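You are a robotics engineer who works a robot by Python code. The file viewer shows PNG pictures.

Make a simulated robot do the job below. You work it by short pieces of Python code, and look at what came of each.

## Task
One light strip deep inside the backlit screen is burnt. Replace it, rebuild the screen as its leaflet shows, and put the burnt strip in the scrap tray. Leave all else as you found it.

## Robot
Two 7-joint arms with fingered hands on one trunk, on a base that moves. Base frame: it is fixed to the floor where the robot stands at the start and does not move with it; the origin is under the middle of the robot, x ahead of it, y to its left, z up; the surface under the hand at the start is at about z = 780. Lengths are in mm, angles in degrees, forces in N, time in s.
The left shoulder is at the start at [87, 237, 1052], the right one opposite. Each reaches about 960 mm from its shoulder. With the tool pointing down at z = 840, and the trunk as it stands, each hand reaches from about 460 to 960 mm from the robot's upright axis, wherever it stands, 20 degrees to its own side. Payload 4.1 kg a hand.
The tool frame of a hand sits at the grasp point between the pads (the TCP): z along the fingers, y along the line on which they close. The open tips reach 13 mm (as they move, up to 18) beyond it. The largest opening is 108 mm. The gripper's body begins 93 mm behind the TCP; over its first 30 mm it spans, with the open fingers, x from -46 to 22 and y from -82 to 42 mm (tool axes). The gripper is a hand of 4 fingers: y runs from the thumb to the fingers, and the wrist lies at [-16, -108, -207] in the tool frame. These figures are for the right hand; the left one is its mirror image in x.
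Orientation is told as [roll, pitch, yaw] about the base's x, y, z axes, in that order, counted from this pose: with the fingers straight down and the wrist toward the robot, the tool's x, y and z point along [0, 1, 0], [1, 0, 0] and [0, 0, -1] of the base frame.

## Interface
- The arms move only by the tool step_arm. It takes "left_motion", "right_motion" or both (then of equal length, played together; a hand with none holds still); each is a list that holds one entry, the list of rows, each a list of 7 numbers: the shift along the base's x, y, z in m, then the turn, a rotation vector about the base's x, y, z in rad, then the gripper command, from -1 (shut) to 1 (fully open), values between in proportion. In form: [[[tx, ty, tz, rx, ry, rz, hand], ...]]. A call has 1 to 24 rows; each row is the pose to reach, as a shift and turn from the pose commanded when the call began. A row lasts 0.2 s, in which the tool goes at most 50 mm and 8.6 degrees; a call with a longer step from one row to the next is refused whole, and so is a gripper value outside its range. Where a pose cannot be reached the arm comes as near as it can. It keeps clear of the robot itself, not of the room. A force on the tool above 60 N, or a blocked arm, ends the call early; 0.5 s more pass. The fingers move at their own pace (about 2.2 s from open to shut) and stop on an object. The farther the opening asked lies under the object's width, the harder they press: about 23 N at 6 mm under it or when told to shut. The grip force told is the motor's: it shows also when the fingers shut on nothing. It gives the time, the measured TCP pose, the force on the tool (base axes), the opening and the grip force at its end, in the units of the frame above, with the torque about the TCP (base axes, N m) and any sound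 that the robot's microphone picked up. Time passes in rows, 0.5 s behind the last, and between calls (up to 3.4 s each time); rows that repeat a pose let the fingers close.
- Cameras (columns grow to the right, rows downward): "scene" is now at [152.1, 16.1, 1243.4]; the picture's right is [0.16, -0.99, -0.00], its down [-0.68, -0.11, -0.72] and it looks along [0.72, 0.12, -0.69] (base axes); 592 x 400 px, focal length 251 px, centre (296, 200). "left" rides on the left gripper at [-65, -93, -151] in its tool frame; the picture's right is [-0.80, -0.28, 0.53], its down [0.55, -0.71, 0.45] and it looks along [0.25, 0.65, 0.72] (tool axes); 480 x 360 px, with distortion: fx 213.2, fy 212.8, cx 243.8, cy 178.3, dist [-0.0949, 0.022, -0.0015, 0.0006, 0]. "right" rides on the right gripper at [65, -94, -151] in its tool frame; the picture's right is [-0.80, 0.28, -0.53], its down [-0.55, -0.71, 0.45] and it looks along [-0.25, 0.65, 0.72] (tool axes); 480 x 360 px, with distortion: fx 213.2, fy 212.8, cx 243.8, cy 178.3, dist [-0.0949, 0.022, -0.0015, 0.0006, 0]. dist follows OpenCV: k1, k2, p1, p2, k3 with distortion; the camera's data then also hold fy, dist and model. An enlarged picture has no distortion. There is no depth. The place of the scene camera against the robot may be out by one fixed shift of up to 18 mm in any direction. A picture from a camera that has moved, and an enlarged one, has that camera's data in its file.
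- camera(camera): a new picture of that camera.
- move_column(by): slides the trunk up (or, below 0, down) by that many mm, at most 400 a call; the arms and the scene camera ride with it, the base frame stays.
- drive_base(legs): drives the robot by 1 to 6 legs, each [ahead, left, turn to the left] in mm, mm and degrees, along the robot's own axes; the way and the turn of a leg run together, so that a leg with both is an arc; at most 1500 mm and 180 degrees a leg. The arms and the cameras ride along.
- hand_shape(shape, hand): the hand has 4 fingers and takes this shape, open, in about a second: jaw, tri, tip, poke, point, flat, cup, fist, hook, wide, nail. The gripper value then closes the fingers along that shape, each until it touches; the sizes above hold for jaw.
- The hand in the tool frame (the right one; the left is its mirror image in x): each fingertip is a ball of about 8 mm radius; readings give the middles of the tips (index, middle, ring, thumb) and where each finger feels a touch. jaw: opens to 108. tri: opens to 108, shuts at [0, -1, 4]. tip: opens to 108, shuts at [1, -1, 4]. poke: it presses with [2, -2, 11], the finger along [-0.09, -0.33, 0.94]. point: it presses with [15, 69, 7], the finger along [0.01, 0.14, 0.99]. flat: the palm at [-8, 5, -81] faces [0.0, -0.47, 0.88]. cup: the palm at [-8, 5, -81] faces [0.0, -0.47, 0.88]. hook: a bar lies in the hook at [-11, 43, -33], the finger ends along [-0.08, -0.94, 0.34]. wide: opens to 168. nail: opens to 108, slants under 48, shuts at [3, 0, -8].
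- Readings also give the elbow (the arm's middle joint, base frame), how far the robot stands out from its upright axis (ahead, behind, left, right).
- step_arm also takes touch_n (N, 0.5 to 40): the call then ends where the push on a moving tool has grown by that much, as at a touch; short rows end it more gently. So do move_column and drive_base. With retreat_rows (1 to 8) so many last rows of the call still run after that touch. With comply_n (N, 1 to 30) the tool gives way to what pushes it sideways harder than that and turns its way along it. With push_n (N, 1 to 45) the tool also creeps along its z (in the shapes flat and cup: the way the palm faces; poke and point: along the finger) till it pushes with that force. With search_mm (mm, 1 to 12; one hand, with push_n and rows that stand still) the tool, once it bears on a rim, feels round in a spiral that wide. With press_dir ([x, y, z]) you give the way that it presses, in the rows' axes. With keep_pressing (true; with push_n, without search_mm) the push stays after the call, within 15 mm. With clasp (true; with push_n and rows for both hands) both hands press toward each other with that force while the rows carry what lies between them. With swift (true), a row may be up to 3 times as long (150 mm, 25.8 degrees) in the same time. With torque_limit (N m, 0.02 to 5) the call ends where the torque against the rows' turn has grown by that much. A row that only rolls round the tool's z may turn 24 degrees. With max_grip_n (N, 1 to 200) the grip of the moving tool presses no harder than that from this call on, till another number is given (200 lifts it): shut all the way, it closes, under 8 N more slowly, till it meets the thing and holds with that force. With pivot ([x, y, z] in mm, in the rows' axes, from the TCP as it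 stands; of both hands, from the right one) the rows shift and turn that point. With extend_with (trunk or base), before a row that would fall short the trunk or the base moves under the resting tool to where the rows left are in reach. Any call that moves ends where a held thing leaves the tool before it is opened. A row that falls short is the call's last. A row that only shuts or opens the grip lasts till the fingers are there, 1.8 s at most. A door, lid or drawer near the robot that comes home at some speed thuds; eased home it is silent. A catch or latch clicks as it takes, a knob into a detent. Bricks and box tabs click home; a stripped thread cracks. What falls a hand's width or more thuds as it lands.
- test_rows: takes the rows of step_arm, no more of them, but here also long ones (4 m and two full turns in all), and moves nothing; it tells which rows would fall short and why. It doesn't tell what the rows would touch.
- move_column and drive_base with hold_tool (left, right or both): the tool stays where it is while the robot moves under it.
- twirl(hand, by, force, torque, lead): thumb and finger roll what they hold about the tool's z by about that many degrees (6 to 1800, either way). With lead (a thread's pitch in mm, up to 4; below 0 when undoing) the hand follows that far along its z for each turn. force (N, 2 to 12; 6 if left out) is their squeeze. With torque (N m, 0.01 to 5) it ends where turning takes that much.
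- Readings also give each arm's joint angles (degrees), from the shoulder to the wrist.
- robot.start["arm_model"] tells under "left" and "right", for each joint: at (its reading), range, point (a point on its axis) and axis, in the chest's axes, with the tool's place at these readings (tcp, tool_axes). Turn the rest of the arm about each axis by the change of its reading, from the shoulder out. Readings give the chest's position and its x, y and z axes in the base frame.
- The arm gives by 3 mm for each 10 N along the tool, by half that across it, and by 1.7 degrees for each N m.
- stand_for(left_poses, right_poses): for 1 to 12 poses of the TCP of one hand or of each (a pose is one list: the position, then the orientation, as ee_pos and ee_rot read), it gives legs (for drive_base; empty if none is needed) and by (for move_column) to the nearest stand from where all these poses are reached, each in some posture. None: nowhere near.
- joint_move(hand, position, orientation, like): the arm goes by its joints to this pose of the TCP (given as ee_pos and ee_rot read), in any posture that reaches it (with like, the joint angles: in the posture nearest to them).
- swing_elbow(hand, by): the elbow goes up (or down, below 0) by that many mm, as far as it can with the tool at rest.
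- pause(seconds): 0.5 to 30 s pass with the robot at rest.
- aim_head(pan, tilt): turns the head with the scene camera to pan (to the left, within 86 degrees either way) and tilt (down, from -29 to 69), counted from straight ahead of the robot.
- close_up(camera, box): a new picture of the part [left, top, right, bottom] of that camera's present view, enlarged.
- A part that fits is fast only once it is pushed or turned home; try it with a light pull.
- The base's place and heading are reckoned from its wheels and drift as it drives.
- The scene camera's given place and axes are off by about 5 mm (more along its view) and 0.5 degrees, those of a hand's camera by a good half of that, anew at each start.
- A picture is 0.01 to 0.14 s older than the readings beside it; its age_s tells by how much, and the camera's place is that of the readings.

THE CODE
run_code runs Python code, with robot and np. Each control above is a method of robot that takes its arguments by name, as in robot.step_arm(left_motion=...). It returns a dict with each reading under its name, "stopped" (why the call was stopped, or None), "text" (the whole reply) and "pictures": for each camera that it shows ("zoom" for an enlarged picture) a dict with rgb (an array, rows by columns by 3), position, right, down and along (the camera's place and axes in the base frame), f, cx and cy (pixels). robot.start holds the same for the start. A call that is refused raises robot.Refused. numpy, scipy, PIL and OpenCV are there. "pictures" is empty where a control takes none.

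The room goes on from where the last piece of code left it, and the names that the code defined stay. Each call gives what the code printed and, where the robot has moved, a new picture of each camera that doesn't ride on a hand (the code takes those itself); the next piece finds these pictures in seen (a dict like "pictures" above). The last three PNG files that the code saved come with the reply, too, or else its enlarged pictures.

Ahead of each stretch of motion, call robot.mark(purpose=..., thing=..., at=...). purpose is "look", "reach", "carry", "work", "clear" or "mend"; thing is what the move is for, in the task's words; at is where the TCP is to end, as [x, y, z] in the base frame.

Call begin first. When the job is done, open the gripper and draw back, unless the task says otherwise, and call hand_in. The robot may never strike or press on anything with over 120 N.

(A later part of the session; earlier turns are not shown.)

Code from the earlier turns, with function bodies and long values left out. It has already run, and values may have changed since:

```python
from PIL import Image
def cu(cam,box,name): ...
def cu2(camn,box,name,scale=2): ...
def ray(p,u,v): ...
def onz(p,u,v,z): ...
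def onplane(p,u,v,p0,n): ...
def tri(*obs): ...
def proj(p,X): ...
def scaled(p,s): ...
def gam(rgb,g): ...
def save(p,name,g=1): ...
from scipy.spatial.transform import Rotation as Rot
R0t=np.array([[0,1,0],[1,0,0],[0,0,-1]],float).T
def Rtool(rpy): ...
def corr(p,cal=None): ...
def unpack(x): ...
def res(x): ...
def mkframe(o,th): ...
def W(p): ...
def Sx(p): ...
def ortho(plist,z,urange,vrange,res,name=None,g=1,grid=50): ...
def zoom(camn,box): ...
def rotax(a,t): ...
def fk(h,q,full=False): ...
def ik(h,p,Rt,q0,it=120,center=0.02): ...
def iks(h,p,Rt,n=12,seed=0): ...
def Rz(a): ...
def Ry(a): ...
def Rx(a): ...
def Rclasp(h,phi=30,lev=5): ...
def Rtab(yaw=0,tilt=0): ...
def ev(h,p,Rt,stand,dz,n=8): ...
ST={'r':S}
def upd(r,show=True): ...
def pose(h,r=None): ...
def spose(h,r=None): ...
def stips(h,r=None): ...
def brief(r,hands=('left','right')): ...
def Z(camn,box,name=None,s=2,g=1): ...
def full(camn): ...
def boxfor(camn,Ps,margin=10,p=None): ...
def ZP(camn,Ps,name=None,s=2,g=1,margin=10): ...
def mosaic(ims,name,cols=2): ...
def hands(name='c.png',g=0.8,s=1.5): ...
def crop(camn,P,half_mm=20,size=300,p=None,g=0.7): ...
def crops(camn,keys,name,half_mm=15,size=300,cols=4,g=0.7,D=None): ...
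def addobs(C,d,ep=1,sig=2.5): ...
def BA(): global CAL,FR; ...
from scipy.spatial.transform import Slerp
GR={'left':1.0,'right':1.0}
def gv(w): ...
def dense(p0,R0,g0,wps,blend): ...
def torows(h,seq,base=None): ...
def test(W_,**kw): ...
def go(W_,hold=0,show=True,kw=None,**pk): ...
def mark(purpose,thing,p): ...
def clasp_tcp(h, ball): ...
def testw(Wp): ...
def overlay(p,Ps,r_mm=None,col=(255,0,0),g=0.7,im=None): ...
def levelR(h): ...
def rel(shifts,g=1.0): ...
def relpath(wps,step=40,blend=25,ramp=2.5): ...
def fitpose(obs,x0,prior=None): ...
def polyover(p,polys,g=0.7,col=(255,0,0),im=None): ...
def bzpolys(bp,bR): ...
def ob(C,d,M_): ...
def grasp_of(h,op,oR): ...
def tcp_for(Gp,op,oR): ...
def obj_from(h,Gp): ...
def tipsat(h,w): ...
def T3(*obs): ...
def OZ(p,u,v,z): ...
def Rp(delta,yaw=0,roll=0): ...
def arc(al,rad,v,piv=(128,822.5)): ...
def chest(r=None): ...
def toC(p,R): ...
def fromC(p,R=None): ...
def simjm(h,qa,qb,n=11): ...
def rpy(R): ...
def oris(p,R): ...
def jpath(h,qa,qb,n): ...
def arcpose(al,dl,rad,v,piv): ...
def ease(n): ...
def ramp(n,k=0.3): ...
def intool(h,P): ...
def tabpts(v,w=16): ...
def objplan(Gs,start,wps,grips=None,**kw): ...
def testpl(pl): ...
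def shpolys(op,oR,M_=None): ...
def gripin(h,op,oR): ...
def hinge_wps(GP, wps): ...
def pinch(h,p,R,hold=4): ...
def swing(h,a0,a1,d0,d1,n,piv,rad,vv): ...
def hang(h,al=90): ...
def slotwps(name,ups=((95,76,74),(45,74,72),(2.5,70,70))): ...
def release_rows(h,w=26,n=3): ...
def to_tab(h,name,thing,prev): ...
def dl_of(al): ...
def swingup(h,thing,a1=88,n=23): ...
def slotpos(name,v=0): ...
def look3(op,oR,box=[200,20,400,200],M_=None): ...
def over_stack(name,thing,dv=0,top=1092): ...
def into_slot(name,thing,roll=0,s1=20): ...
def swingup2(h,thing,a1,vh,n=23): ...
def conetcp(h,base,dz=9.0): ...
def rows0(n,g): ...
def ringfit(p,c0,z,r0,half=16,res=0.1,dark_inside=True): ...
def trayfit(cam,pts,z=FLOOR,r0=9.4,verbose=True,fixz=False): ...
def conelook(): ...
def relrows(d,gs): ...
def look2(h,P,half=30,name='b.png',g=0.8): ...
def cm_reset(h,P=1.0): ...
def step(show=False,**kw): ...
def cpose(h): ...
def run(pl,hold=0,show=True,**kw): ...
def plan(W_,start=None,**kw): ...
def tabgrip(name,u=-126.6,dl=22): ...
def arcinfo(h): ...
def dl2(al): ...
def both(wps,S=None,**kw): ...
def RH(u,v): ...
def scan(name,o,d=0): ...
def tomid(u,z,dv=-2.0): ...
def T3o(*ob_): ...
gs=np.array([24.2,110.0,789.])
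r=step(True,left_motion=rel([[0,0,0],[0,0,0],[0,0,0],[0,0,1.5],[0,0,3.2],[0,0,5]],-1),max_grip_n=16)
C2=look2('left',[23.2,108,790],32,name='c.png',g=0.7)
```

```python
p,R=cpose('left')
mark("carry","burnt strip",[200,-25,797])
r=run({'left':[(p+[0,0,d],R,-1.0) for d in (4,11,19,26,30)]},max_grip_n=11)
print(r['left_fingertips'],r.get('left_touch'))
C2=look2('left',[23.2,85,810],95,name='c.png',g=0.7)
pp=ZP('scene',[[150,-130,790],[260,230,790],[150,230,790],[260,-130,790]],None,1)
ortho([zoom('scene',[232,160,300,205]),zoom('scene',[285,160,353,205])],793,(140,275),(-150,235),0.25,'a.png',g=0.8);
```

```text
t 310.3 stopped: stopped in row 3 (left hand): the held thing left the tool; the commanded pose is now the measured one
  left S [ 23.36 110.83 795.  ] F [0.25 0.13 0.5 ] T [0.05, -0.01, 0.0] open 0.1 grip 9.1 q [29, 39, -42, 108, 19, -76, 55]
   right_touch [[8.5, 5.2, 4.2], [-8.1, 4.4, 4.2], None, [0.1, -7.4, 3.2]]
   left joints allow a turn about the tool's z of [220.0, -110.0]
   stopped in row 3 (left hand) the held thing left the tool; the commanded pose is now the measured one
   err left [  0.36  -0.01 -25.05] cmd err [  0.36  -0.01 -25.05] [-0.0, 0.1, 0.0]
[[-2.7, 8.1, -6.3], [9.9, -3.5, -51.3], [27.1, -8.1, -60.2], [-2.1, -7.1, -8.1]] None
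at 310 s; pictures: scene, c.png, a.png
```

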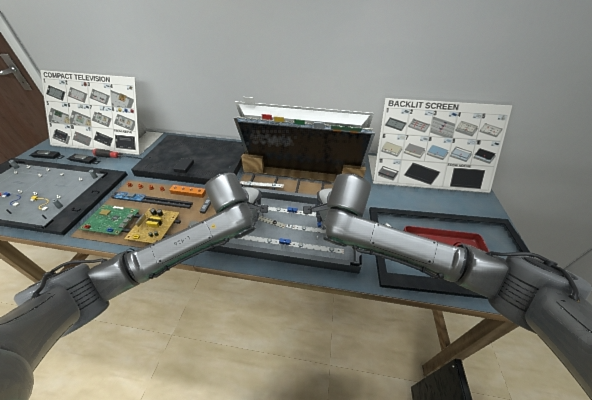

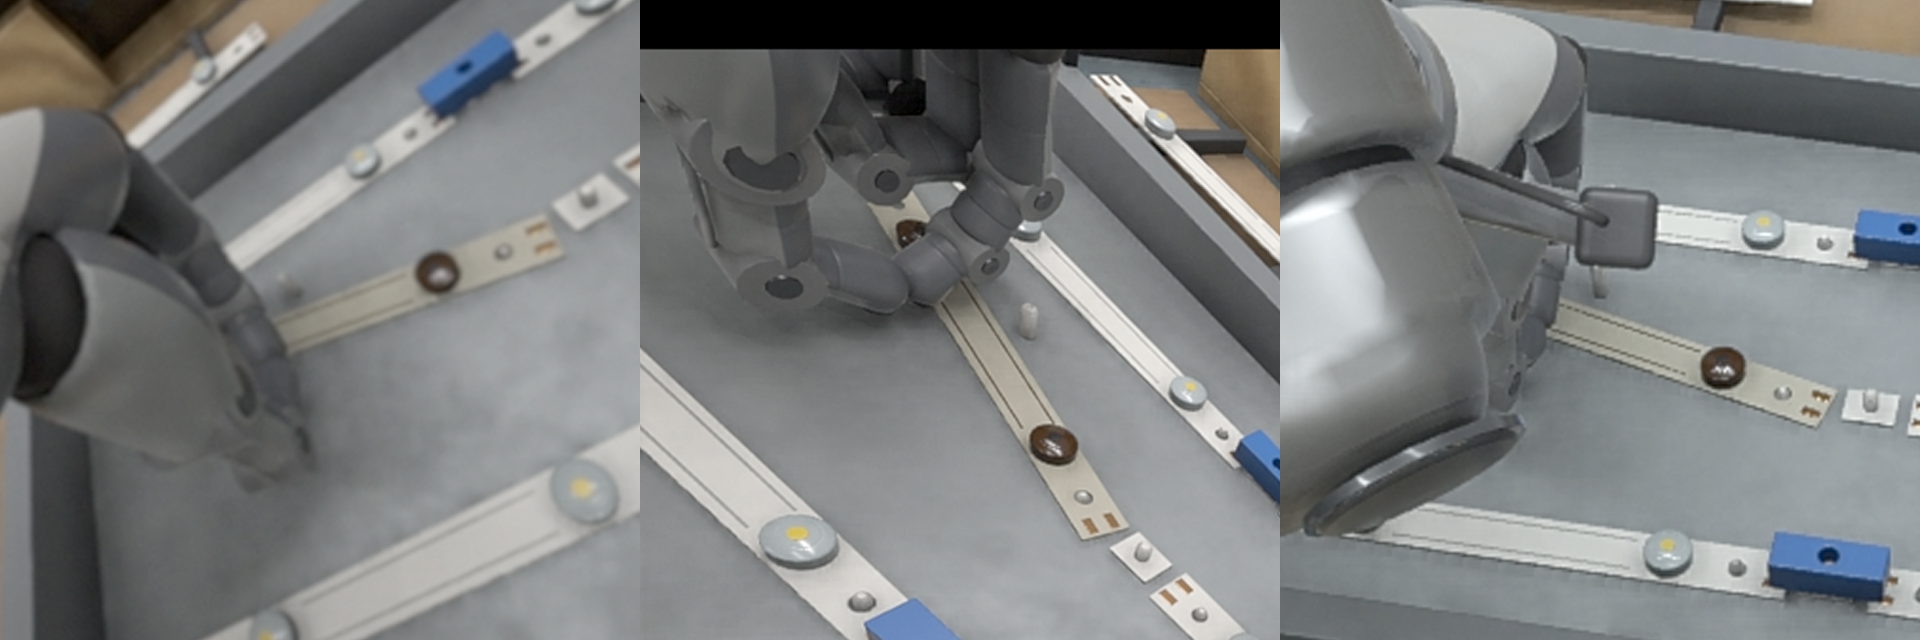

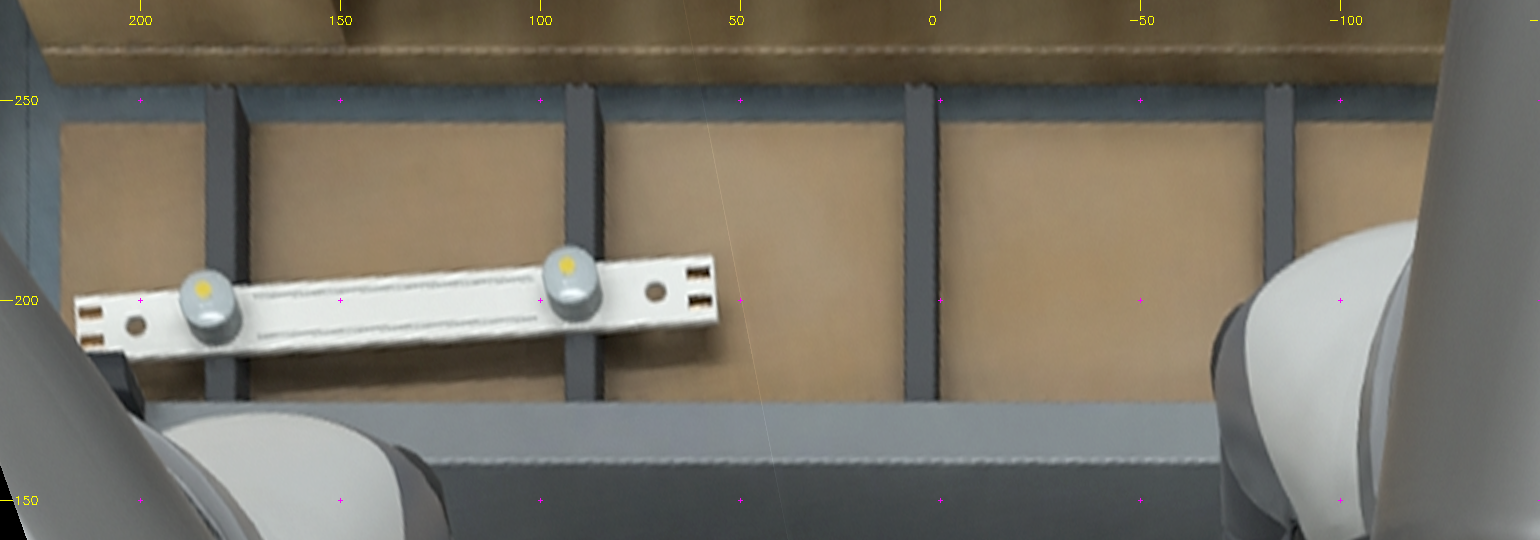

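```python
t=stips('left');o=crop('right',(t[0]+t[3])/2+[0,0,-3],22,1000);Image.fromarray(gam(o['rgb'],0.55)).save('a.png')
o1=ortho([zoom('right',[90,20,290,170])],786.3,(-10,100),(0,200),0.2,None,g=0.7,grid=10)
Image.fromarray(o1).save('b.png')
o2=ortho([zoom('left',[230,100,400,230])],786.3,(-10,100),(-20,130),0.2,'c.png',g=0.7,grid=10)
```

```text
at 310 s; pictures: a.png, b.png, c.png
```

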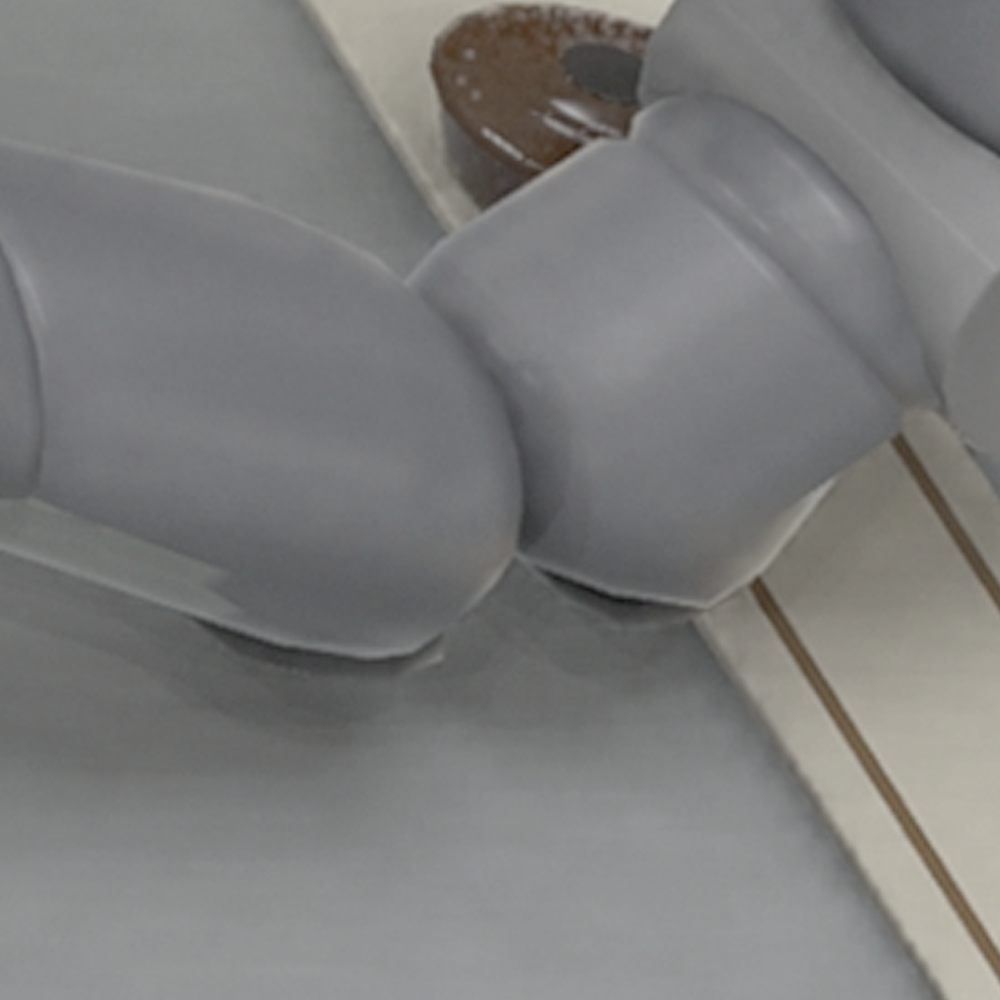

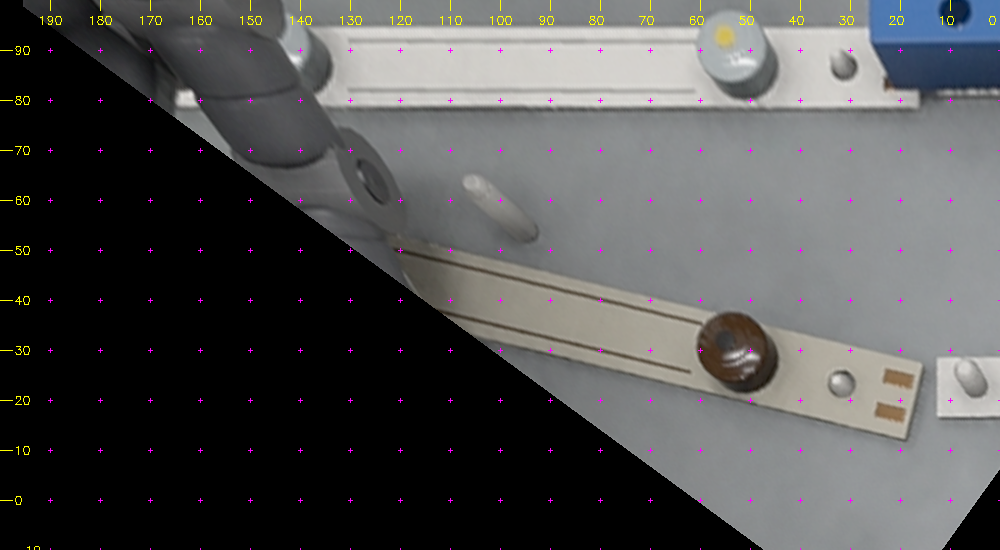

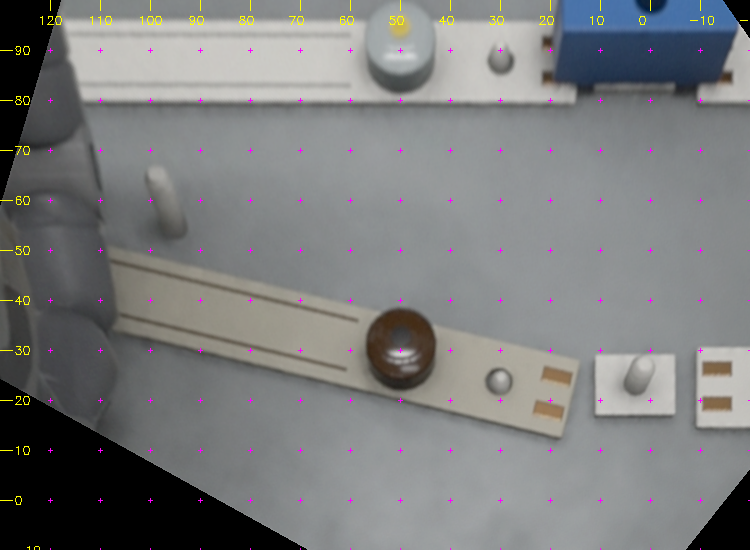

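```python
RS=Rz(-13.7)@Rp(89)
d_=np.array([0.237,0.972,0]);n_=np.array([0.972,-0.237,0])
g=np.array([23.6,30,0])+d_*59-n_*0.6;g[2]=788
p,R=cpose('left')
mark("mend","burnt strip",g)
r=go({'left':[(p+[2,-3,9],R,gv(10)),(g+[-1,0,16],RS,gv(23)),(g,RS,gv(24))]},step=7,astep=4,blend=6,ramp=1.5)
if not r['stopped']:
    r=step(True,left_motion=rows0(5,gv(24)),push_n=4)
    print(r['left_fingertips'],r.get('left_touch'),stips('left')[[0,3]])
    C2=look2('left',g+[0,0,2],32,name='c.png',g=0.7)
```

```text
t 312.7 stopped: None
  left S [ 36.96  88.48 789.5 ] F [-0.13  0.25 -0.1 ] T [0.02, 0.03, 0.02] open 23.8 grip 0.0 q [32, 40, -45, 104, 26, -66, 43]
   right_touch [[10.1, 4.9, 3.1], [-9.5, 4.3, 4.2], None, [-0.8, -7.6, 2.3]]
   left joints allow a turn about the tool's z of [210.0, -60.0]
   err left [-0.04  0.99  1.5 ] cmd err [-0.01  0.36  0.55] [-0.0, 0.0, -0.06]
t 314.2 stopped: None
  left S [ 37.19  88.51 783.6 ] F [-1.14  0.05  6.3 ] T [-0.04, 0.03, 0.01] open 24.7 grip 0.1 q [31, 40, -45, 104, 26, -66, 42]
  right S [  18.58 -101.96  830.1 ] F [-0.23  0.91  0.3 ] T [-0.02, -0.05, 0.0] open 7.5 grip 10.7 q [52, 27, -66, 102, 24, -77, 67]
   left_mean force [-0.31, 0.08, 2.01]
   left_touch [[-6.1, 16.2, -0.3], None, None, [-5.1, -16.2, -0.4]]
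   right_mean force [0.03, 0.04, 0.02]
   right_touch [[10.3, 5.4, 3.5], [-8.9, 5.2, 3.5], None, [0.0, -6.5, 2.7]]
   left joints allow a turn about the tool's z of [200.0, -90.0]
[[-2.9, 18.5, -8.7], [9.9, -3.5, -51.3], [27.1, -8.1, -60.2], [0.0, -20.4, -9.2]] [[-6.1, 16.2, -0.3], None, None, [-5.1, -16.2, -0.4]] [[ 54.29  81.31 792.65]
 [ 17.21  93.44 792.41]]
at 314 s; pictures: scene, c.png
```

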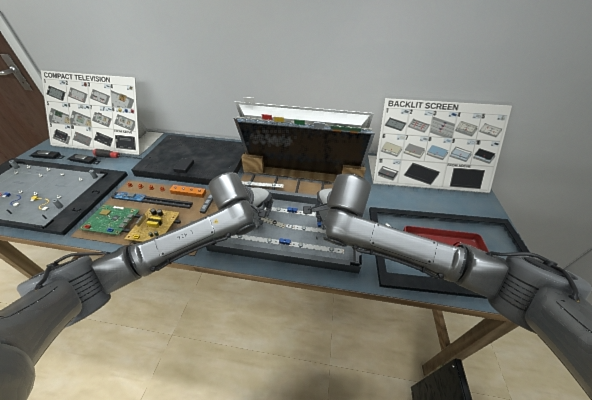

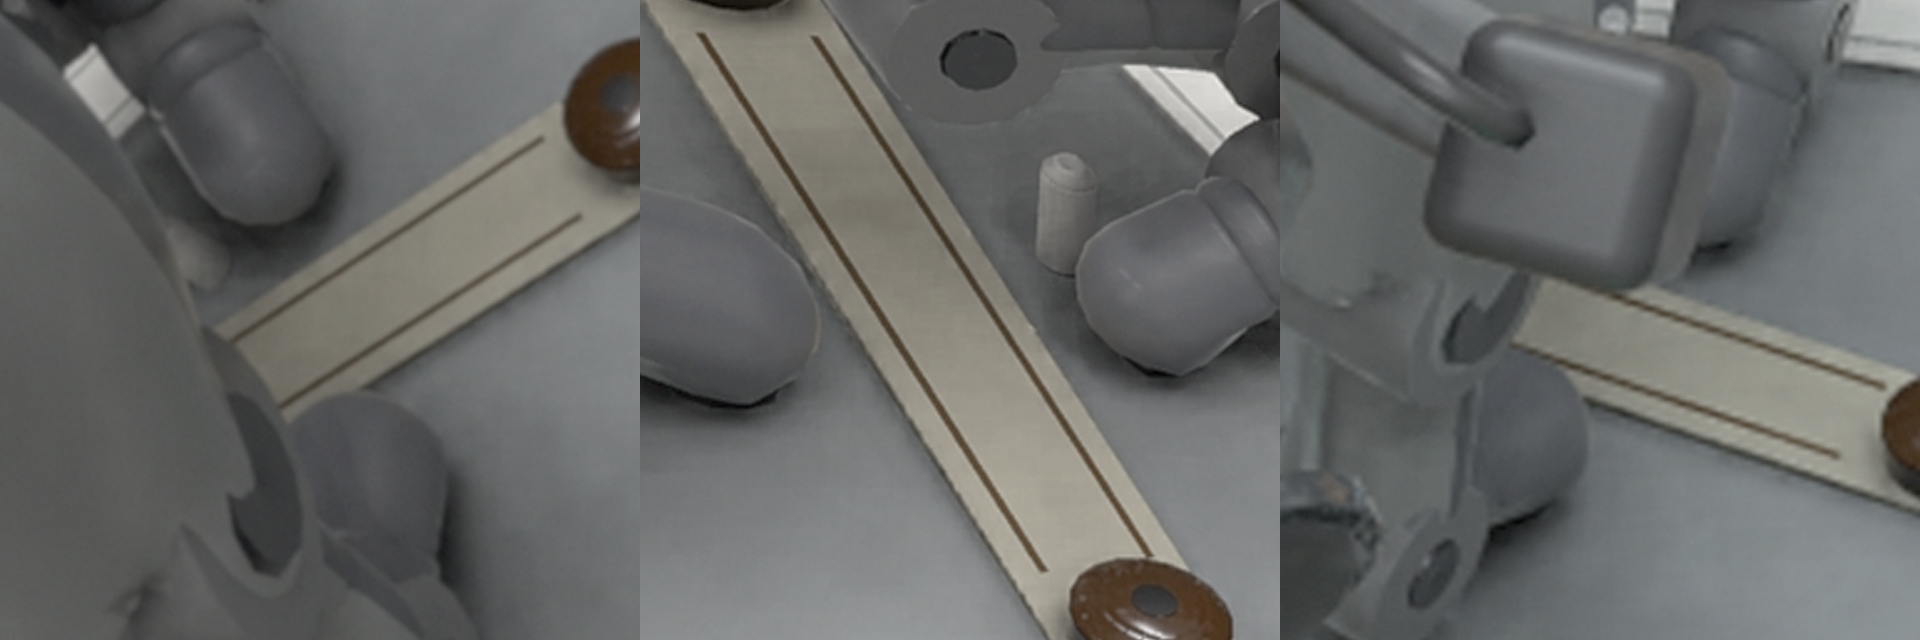

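```python
r=step(True,left_motion=[[[0,0,0,0,0,0,-1]]*3],push_n=3.5,max_grip_n=16)
print(r['left_fingertips'],r.get('left_touch'),stips('left')[[0,3]])
C2=look2('left',g+[0,0,2],24,name='c.png',g=0.6)
```

```text
t 315.3 stopped: None
  left S [ 37.74  86.97 785.  ] F [-1.1  -1.12  2.8 ] T [-0.04, -0.01, -0.02] open 8.7 grip 16.1 q [31, 40, -45, 104, 26, -66, 42]
  right S [  18.77 -102.02  830.1 ] F [-0.16  0.16  0.  ] T [-0.02, 0.01, 0.02] open 7.5 grip 11.1 q [52, 27, -66, 102, 24, -77, 67]
   left_mean force [0.33, 0.35, 5.08]
   left_touch [[0.9, 9.0, 0.2], None, None, [2.3, -6.9, 0.3]]
   right_mean force [-0.08, 0.06, 0.14]
   right_touch [[10.2, 4.5, 3.7], [-9.6, 5.2, 3.7], None, [-0.4, -7.1, 2.9]]
   left joints allow a turn about the tool's z of [200.0, -90.0]
[[-3.3, 12.2, -6.8], [8.9, -4.1, -52.0], [26.7, -8.6, -60.4], [-0.6, -12.6, -8.0]] [[0.9, 9.0, 0.2], None, None, [2.3, -6.9, 0.3]] [[ 48.65  80.88 792.05]
 [ 25.2   89.45 792.73]]
at 315 s; pictures: scene, c.png
```

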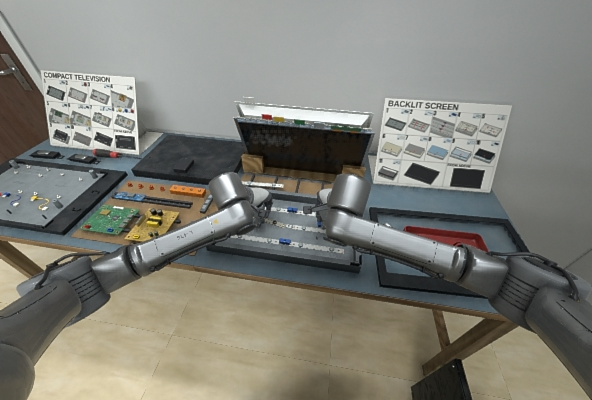

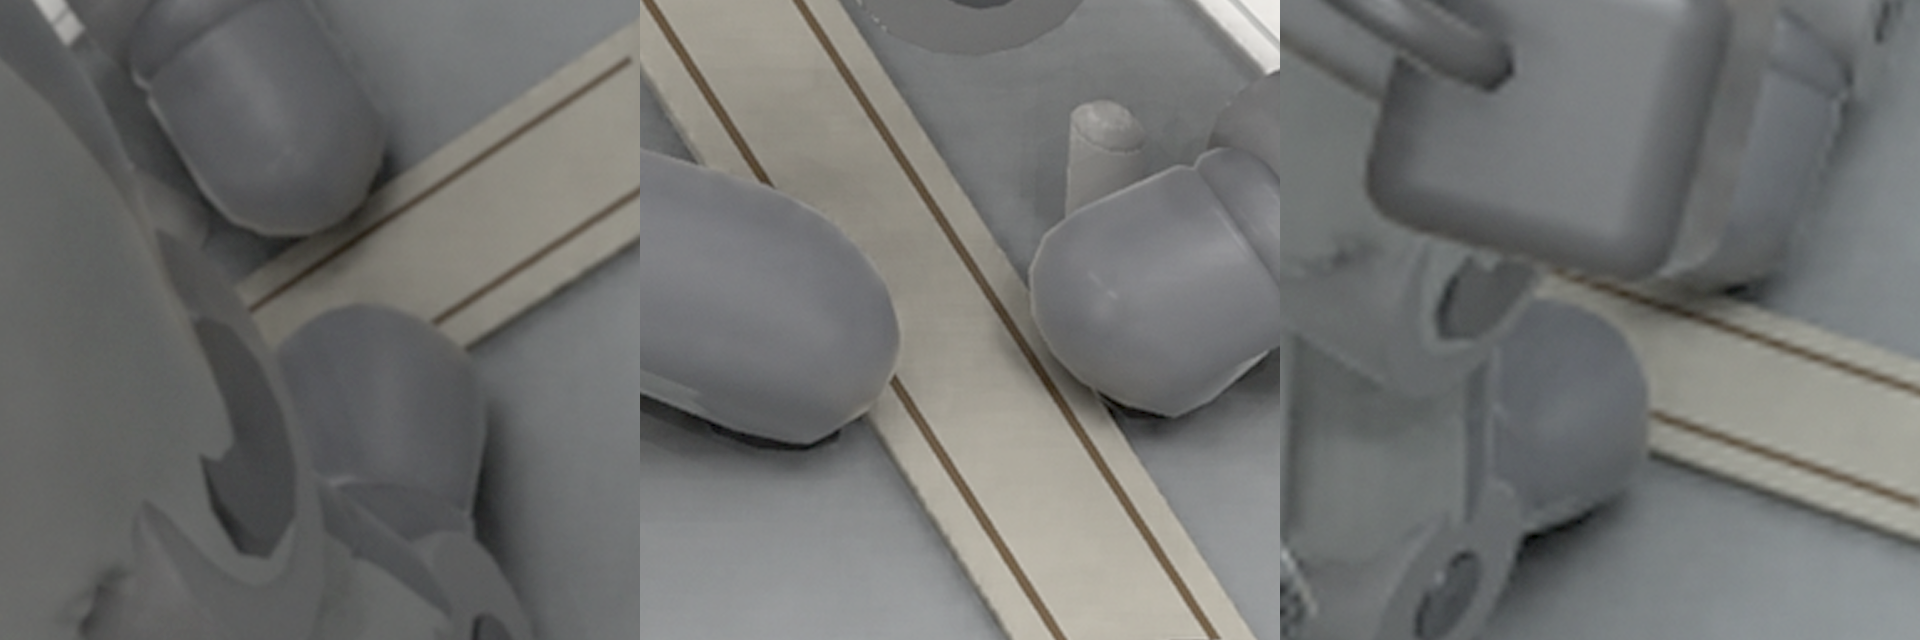

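```python
mark("carry","burnt strip",[215,-41,797])
r=step(True,left_motion=rel([[0,0,4],[0,0,12],[0,0,19],[0,0,22]],-1))
print(r['left_fingertips'],r.get('left_touch'),stips('left')[[0,3]])
C2=look2('left',[38,80,803],90,name='c.png',g=0.7);C3=look2('left',spose('left')[0],24,name='b.png',g=0.6)
```

```text
t 316.6 stopped: None
  left S [ 37.25  88.07 806.  ] F [0.09 0.6  0.1 ] T [-0.03, 0.02, -0.01] open 7.5 grip 15.8 q [32, 41, -44, 106, 27, -68, 43]
  right S [  18.92 -101.86  830.  ] F [-0.95 -0.01 -0.2 ] T [-0.01, -0.03, 0.04] open 7.5 grip 11.7 q [52, 27, -66, 102, 24, -77, 67]
   left_touch [[1.5, 8.5, 0.3], None, None, [4.1, -6.7, -0.9]]
   right_touch [[9.7, 4.7, 4.0], [-8.2, 5.5, 4.3], None, [0.2, -6.8, 3.1]]
   left joints allow a turn about the tool's z of [210.0, -60.0]
[[-3.3, 12.2, -6.8], [8.7, -3.3, -62.8], [26.7, -4.2, -70.6], [-1.1, -11.7, -8.5]] [[1.5, 8.5, 0.3], None, None, [4.1, -6.7, -0.9]] [[ 48.21  81.99 813.  ]
 [ 25.48  89.77 814.29]]
at 317 s; pictures: scene, c.png, b.png
```

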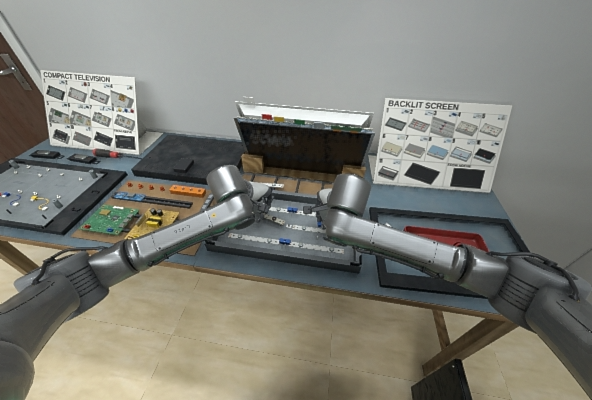

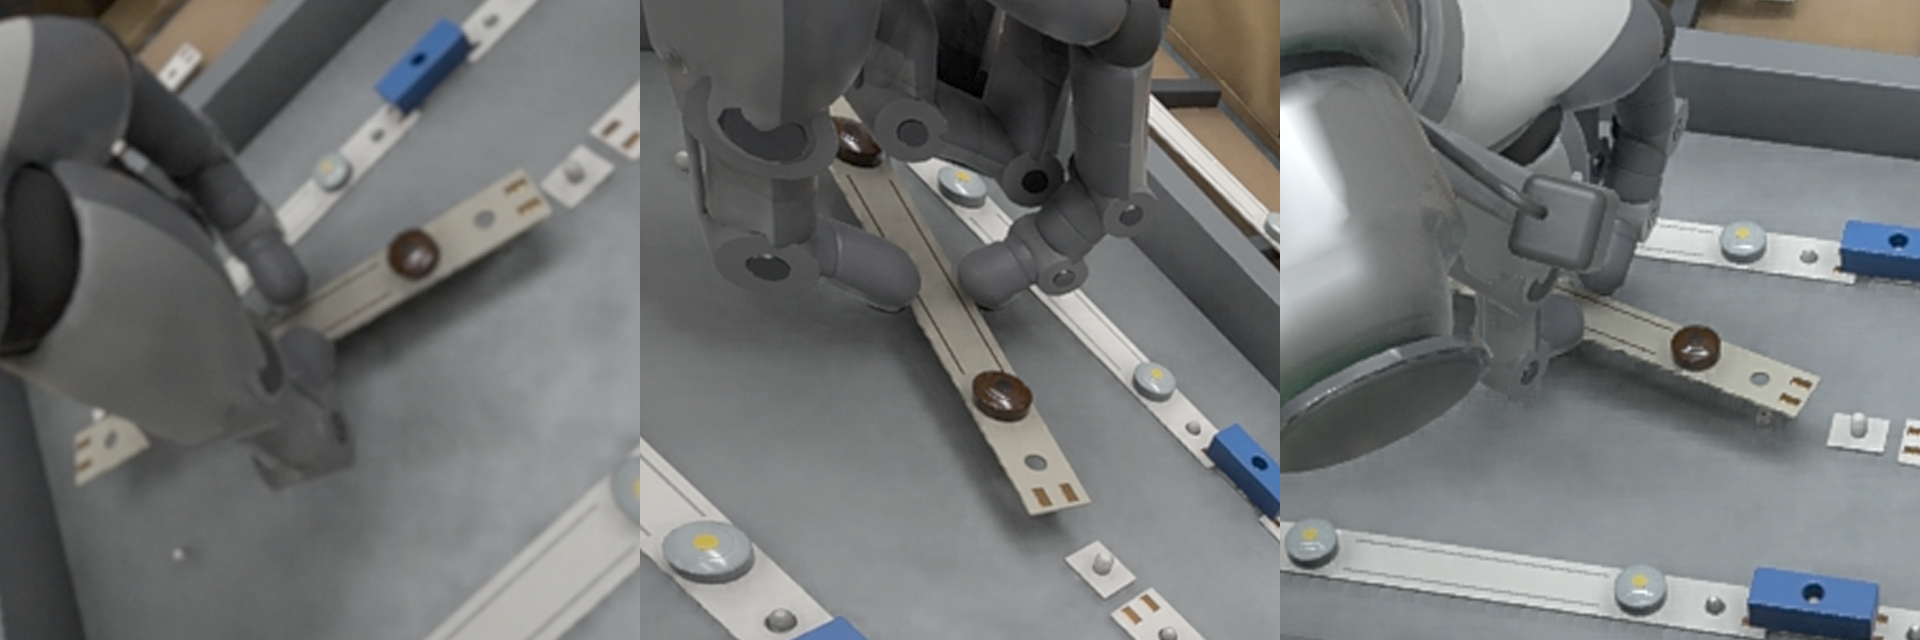

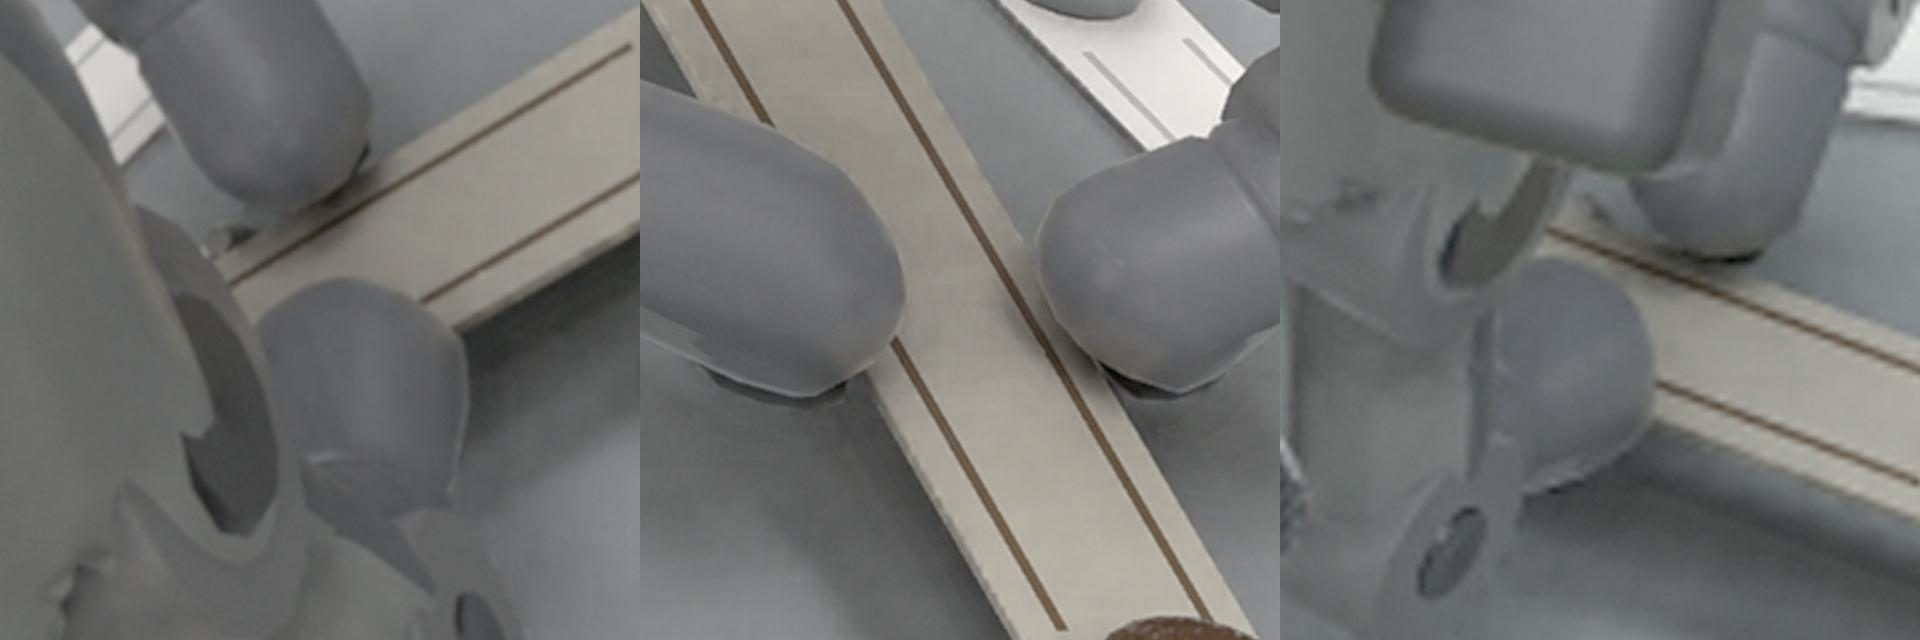

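```python
hr=T3((C2['scene'],1760-1280,379),(C2['right'],1036-640,462),(C2['left'],485,218));print(hr,intool('left',hr[0]))
for z in(800,805,810,815): 
    q=OZ(C2['left'],111,439,z);print(z,q,np.linalg.norm(q-hr[0]),intool('left',q))
gp_=np.array([215,-44,806.])
RPk=Rz(0)@Rp(89)
Wp={'left':[(np.array([60,80,842.]),RS,-1.0),(np.array([200,-20,842.]),RPk,-1.0),(gp_+[0,0,18],RPk,-1.0),(gp_,RPk,-1.0)]}
pl=plan(Wp,step=24,blend=25,ramp=3);ok=testpl(pl)
```

```text
(array([ 19.31,  29.63, 809.35]), [0.6, 0.5, 1.0]) [-61.02  -3.58  -3.63]
800 [ 64.31 159.52 800.  ] 137.78724939372162 [75.8   9.31  6.43]
805 [ 59.89 155.84 805.  ] 132.64589037906882 [71.19  5.98  1.35]
810 [ 55.48 152.15 810.  ] 127.75236931336461 [66.58  2.65 -3.72]
815 [ 51.07 148.46 815.  ] 123.13623750811419 [61.97 -0.68 -8.8 ]
14 rows: every row is in reach
at 317 s; pictures: scene
```

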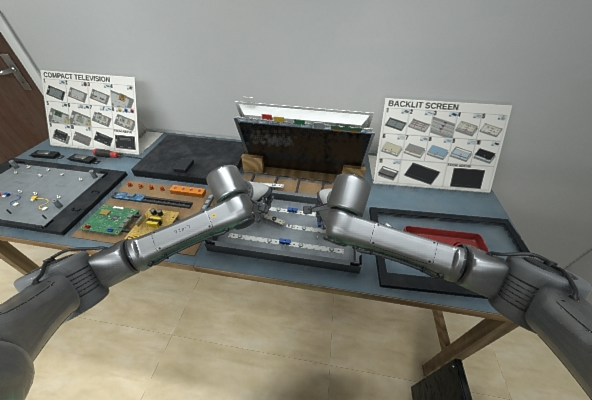

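```python
RPk=Rz(2.5)@Rp(89.5);gp_=np.array([214,-44,801.])
Wp={'left':[(np.array([60,80,842.]),RS,-1.0),(np.array([205,-25,844.]),RPk,-1.0),(gp_+[0,0,20],RPk,-1.0),(gp_,RPk,-1.0)]}
pl=plan(Wp,step=24,blend=[25,20,10],ramp=3)
r=run(pl)
print(r['left_fingertips'],r.get('left_touch'),r.get('right_touch'))
C2=look2('left',[205,-50,800],80,name='c.png',g=0.7)
```

```text
t 318.3 stopped: stopped in row 7 (left hand): the held thing left the tool; the commanded pose is now the measured one
  left S [ 90.78  57.9  841.8 ] F [-1.33 -0.2   0.5 ] T [0.01, 0.01, -0.02] open 0.0 grip 11.2 q [41, 35, -44, 98, 29, -73, 44]
   right_touch [[10.1, 4.8, 3.4], [-9.0, 4.2, 3.4], None, [-0.2, -7.1, 3.2]]
   left joints allow a turn about the tool's z of [120.0, -80.0]
   stopped in row 7 (left hand) the held thing left the tool; the commanded pose is now the measured one
   err left [-123.22  101.9    40.8 ] cmd err [-123.22  101.9    40.8 ] [-0.41, -0.17, -12.46]
[[-2.9, 7.3, -7.1], [10.6, -3.7, -52.1], [26.9, -8.0, -61.0], [-2.0, -7.4, -7.7]] None [[10.1, 4.8, 3.4], [-9.0, 4.2, 3.4], None, [-0.2, -7.1, 3.2]]
at 318 s; pictures: scene, c.png
```

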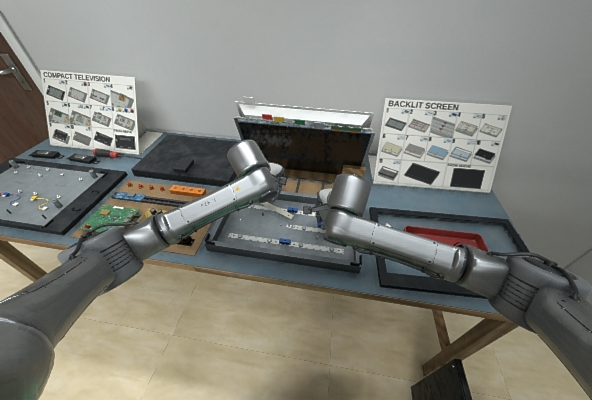

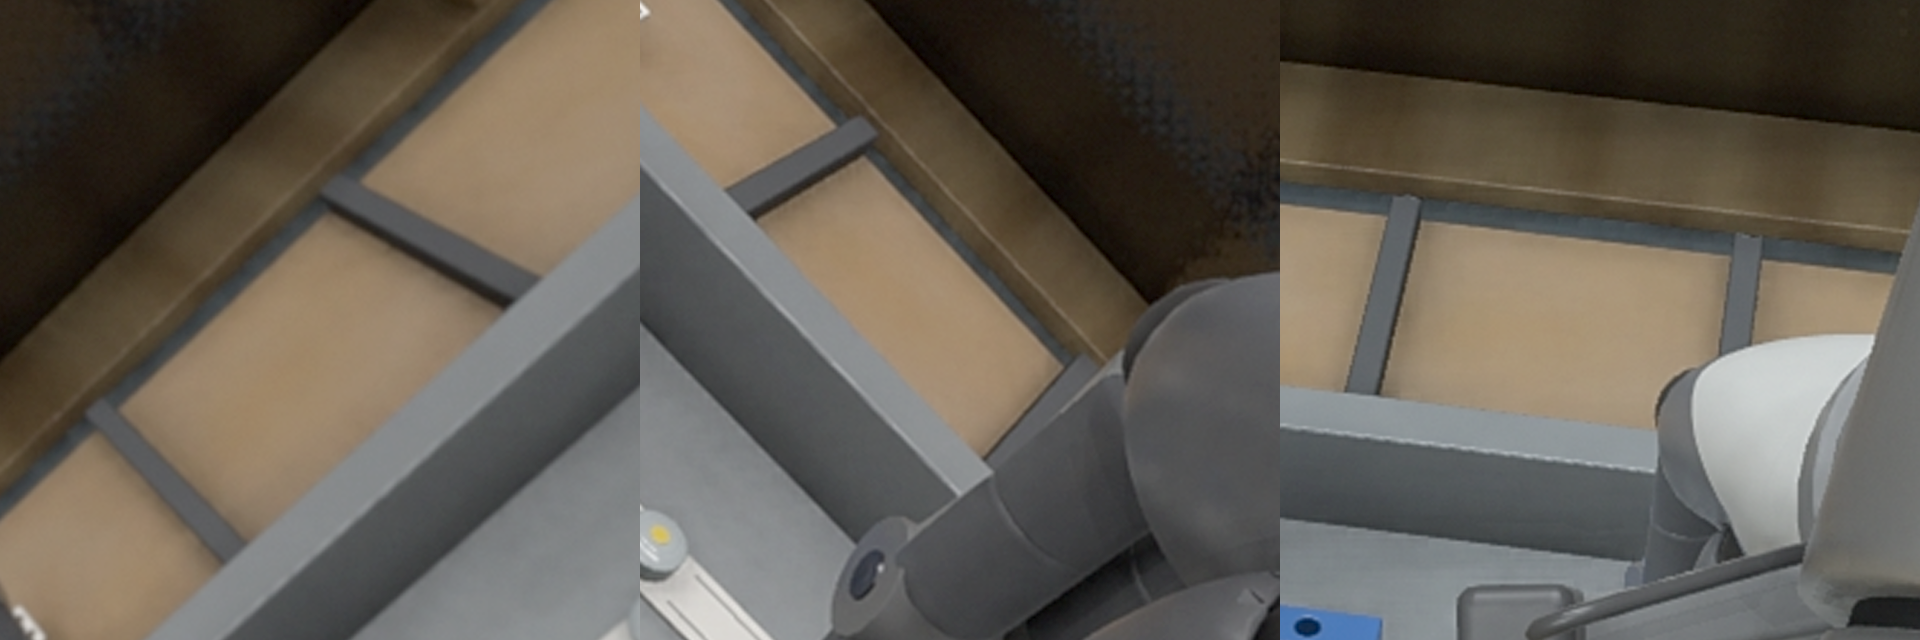

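```python
a_=Z('scene',[225,180,325,248],'a.png',s=2.5,g=0.8)
l,rr=Z('left',[120,60,480,330],None,1.6),Z('right',[40,0,400,270],None,1.6);mosaic([gam(l['rgb'],0.7),gam(rr['rgb'],0.7)],'b.png')
```

```text
at 318 s; pictures: a.png, b.png
```

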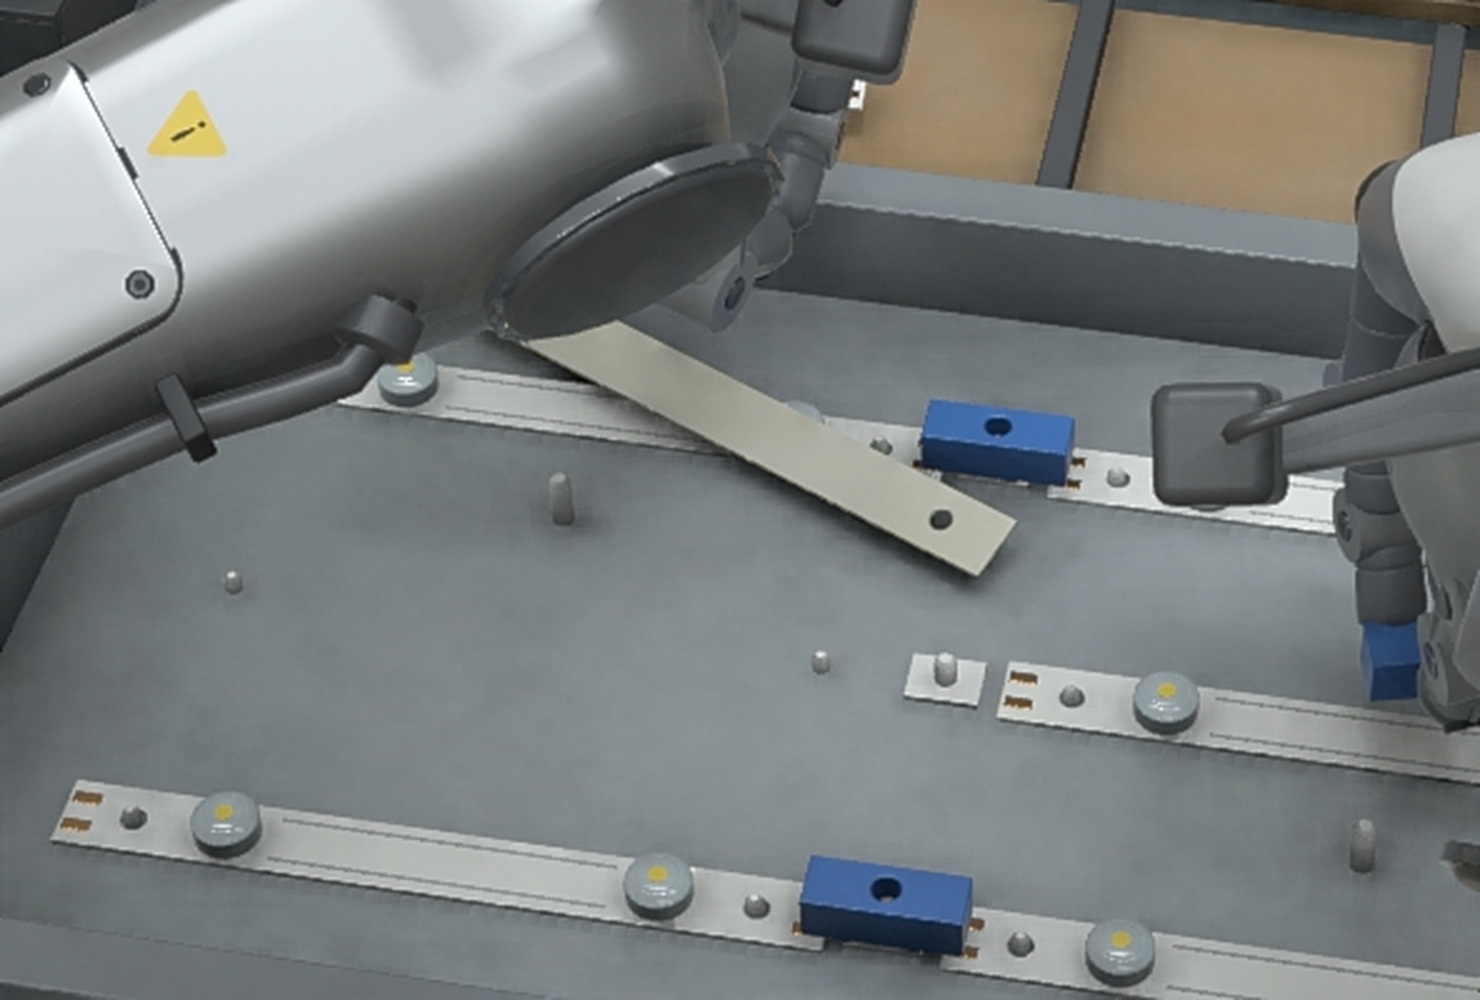

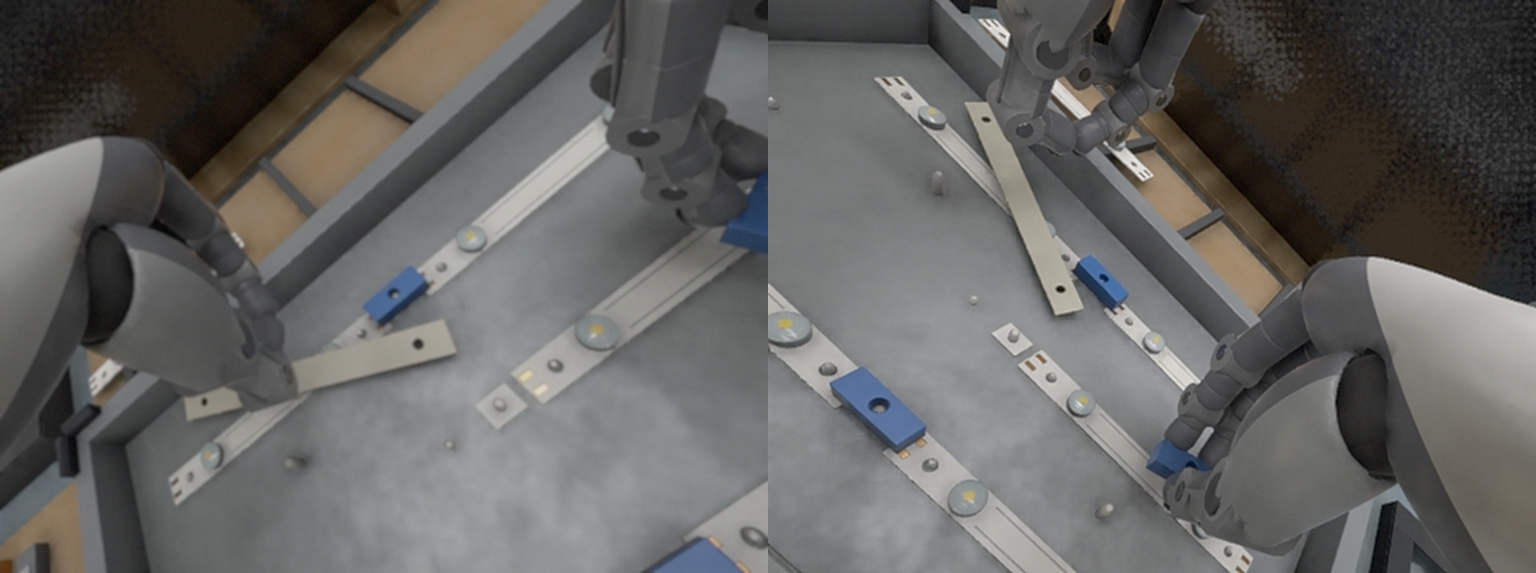

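```python
h1=T3((a_,941,519),(l,418,344),(rr,1061-768,289));h2=T3((l,204,401),(rr,986-768,119));print(h1,h2,np.linalg.norm(h1[0]-h2[0]))
for z in(793,795,797):
    q1=OZ(l,418,344,z);q2=OZ(l,204,401,z);print(z,q1,q2,np.linalg.norm(q1-q2),OZ(a_,941,519,z))
for px in ((1016,522),(978,574)): print(OZ(a_,*px,795))
print(ST['r']['right_touch'])
```

```text
(array([ 61.77,  11.99, 794.3 ]), [0.1, 0.8, 0.7]) (array([116.25, 130.21, 793.01]), [1.3, 1.3]) 130.17603519867032
793 [ 62.86  11.46 793.  ] [117.24 129.43 793.  ] 129.8988436749252 [ 62.83  12.2  793.  ]
795 [ 62.09  11.46 795.  ] [115.92 128.23 795.  ] 128.58444956425438 [ 61.    11.86 795.  ]
797 [ 61.32  11.46 797.  ] [114.6  127.04 797.  ] 127.2700554535837 [ 59.17  11.51 797.  ]
[ 63.    -4.39 795.  ]
[ 46.53   1.12 795.  ]
[[10.1, 4.8, 3.4], [-9.0, 4.2, 3.4], None, [-0.2, -7.1, 3.2]]
at 318 s; pictures: none, as the robot has not moved
```

```python
d_=np.array([0.42,0.907,0]);n_=np.array([0.907,-0.42,0]);RS=Rz(-24.8)@R0t
cen=np.array([89.5,70.8,792.8]);g=cen+d_*3+n_*0.6;g[2]=798.4
mark("mend","burnt strip",g)
r=robot.hand_shape(shape='tip',hand='left');upd(r,False);GR['left']=1.0
p,R=cpose('left');sl=Slerp([0,1],Rot.from_matrix([R,RS]));e=g+[0,0,30]
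seq=[(p+(e-p)*s,sl(s).as_matrix(),gv(w)) for s,w in zip([0.1,0.25,0.4,0.55,0.7,0.82,0.92,1],[94,83,72,61,50,39,29,24])]+[(g+[0,0,z],RS,gv(23)) for z in (24,15,8,4)]
r=run({'left':seq});print(r['left_fingertips'],r.get('left_touch'),stips('left')[[0,3]])
C2=look2('left',g+[0,0,5],50,name='c.png',g=0.7)
```

```text
t 322.1 stopped: None
  left S [ 92.06  72.62 800.4 ] F [0.66 0.73 0.5 ] T [-0.02, -0.02, -0.01] open 24.4 grip 0.0 q [40, 38, -45, 93, 39, -61, 26]
   right_touch [[9.6, 5.4, 3.5], [-8.9, 4.9, 3.8], None, [0.4, -6.2, 2.5]]
   left joints allow a turn about the tool's z of [90.0, -80.0]
   err left [ 0.75 -0.65 -2.  ] cmd err [ 0.29 -0.25 -0.76] [0.05, -0.13, -0.06]
[[-1.9, 19.0, 4.0], [8.4, -4.5, -50.6], [27.1, -7.3, -59.8], [1.3, -20.0, 2.8]] None [[108.51  62.91 796.43]
 [ 74.46  82.21 797.57]]
at 322 s; pictures: scene, c.png
```

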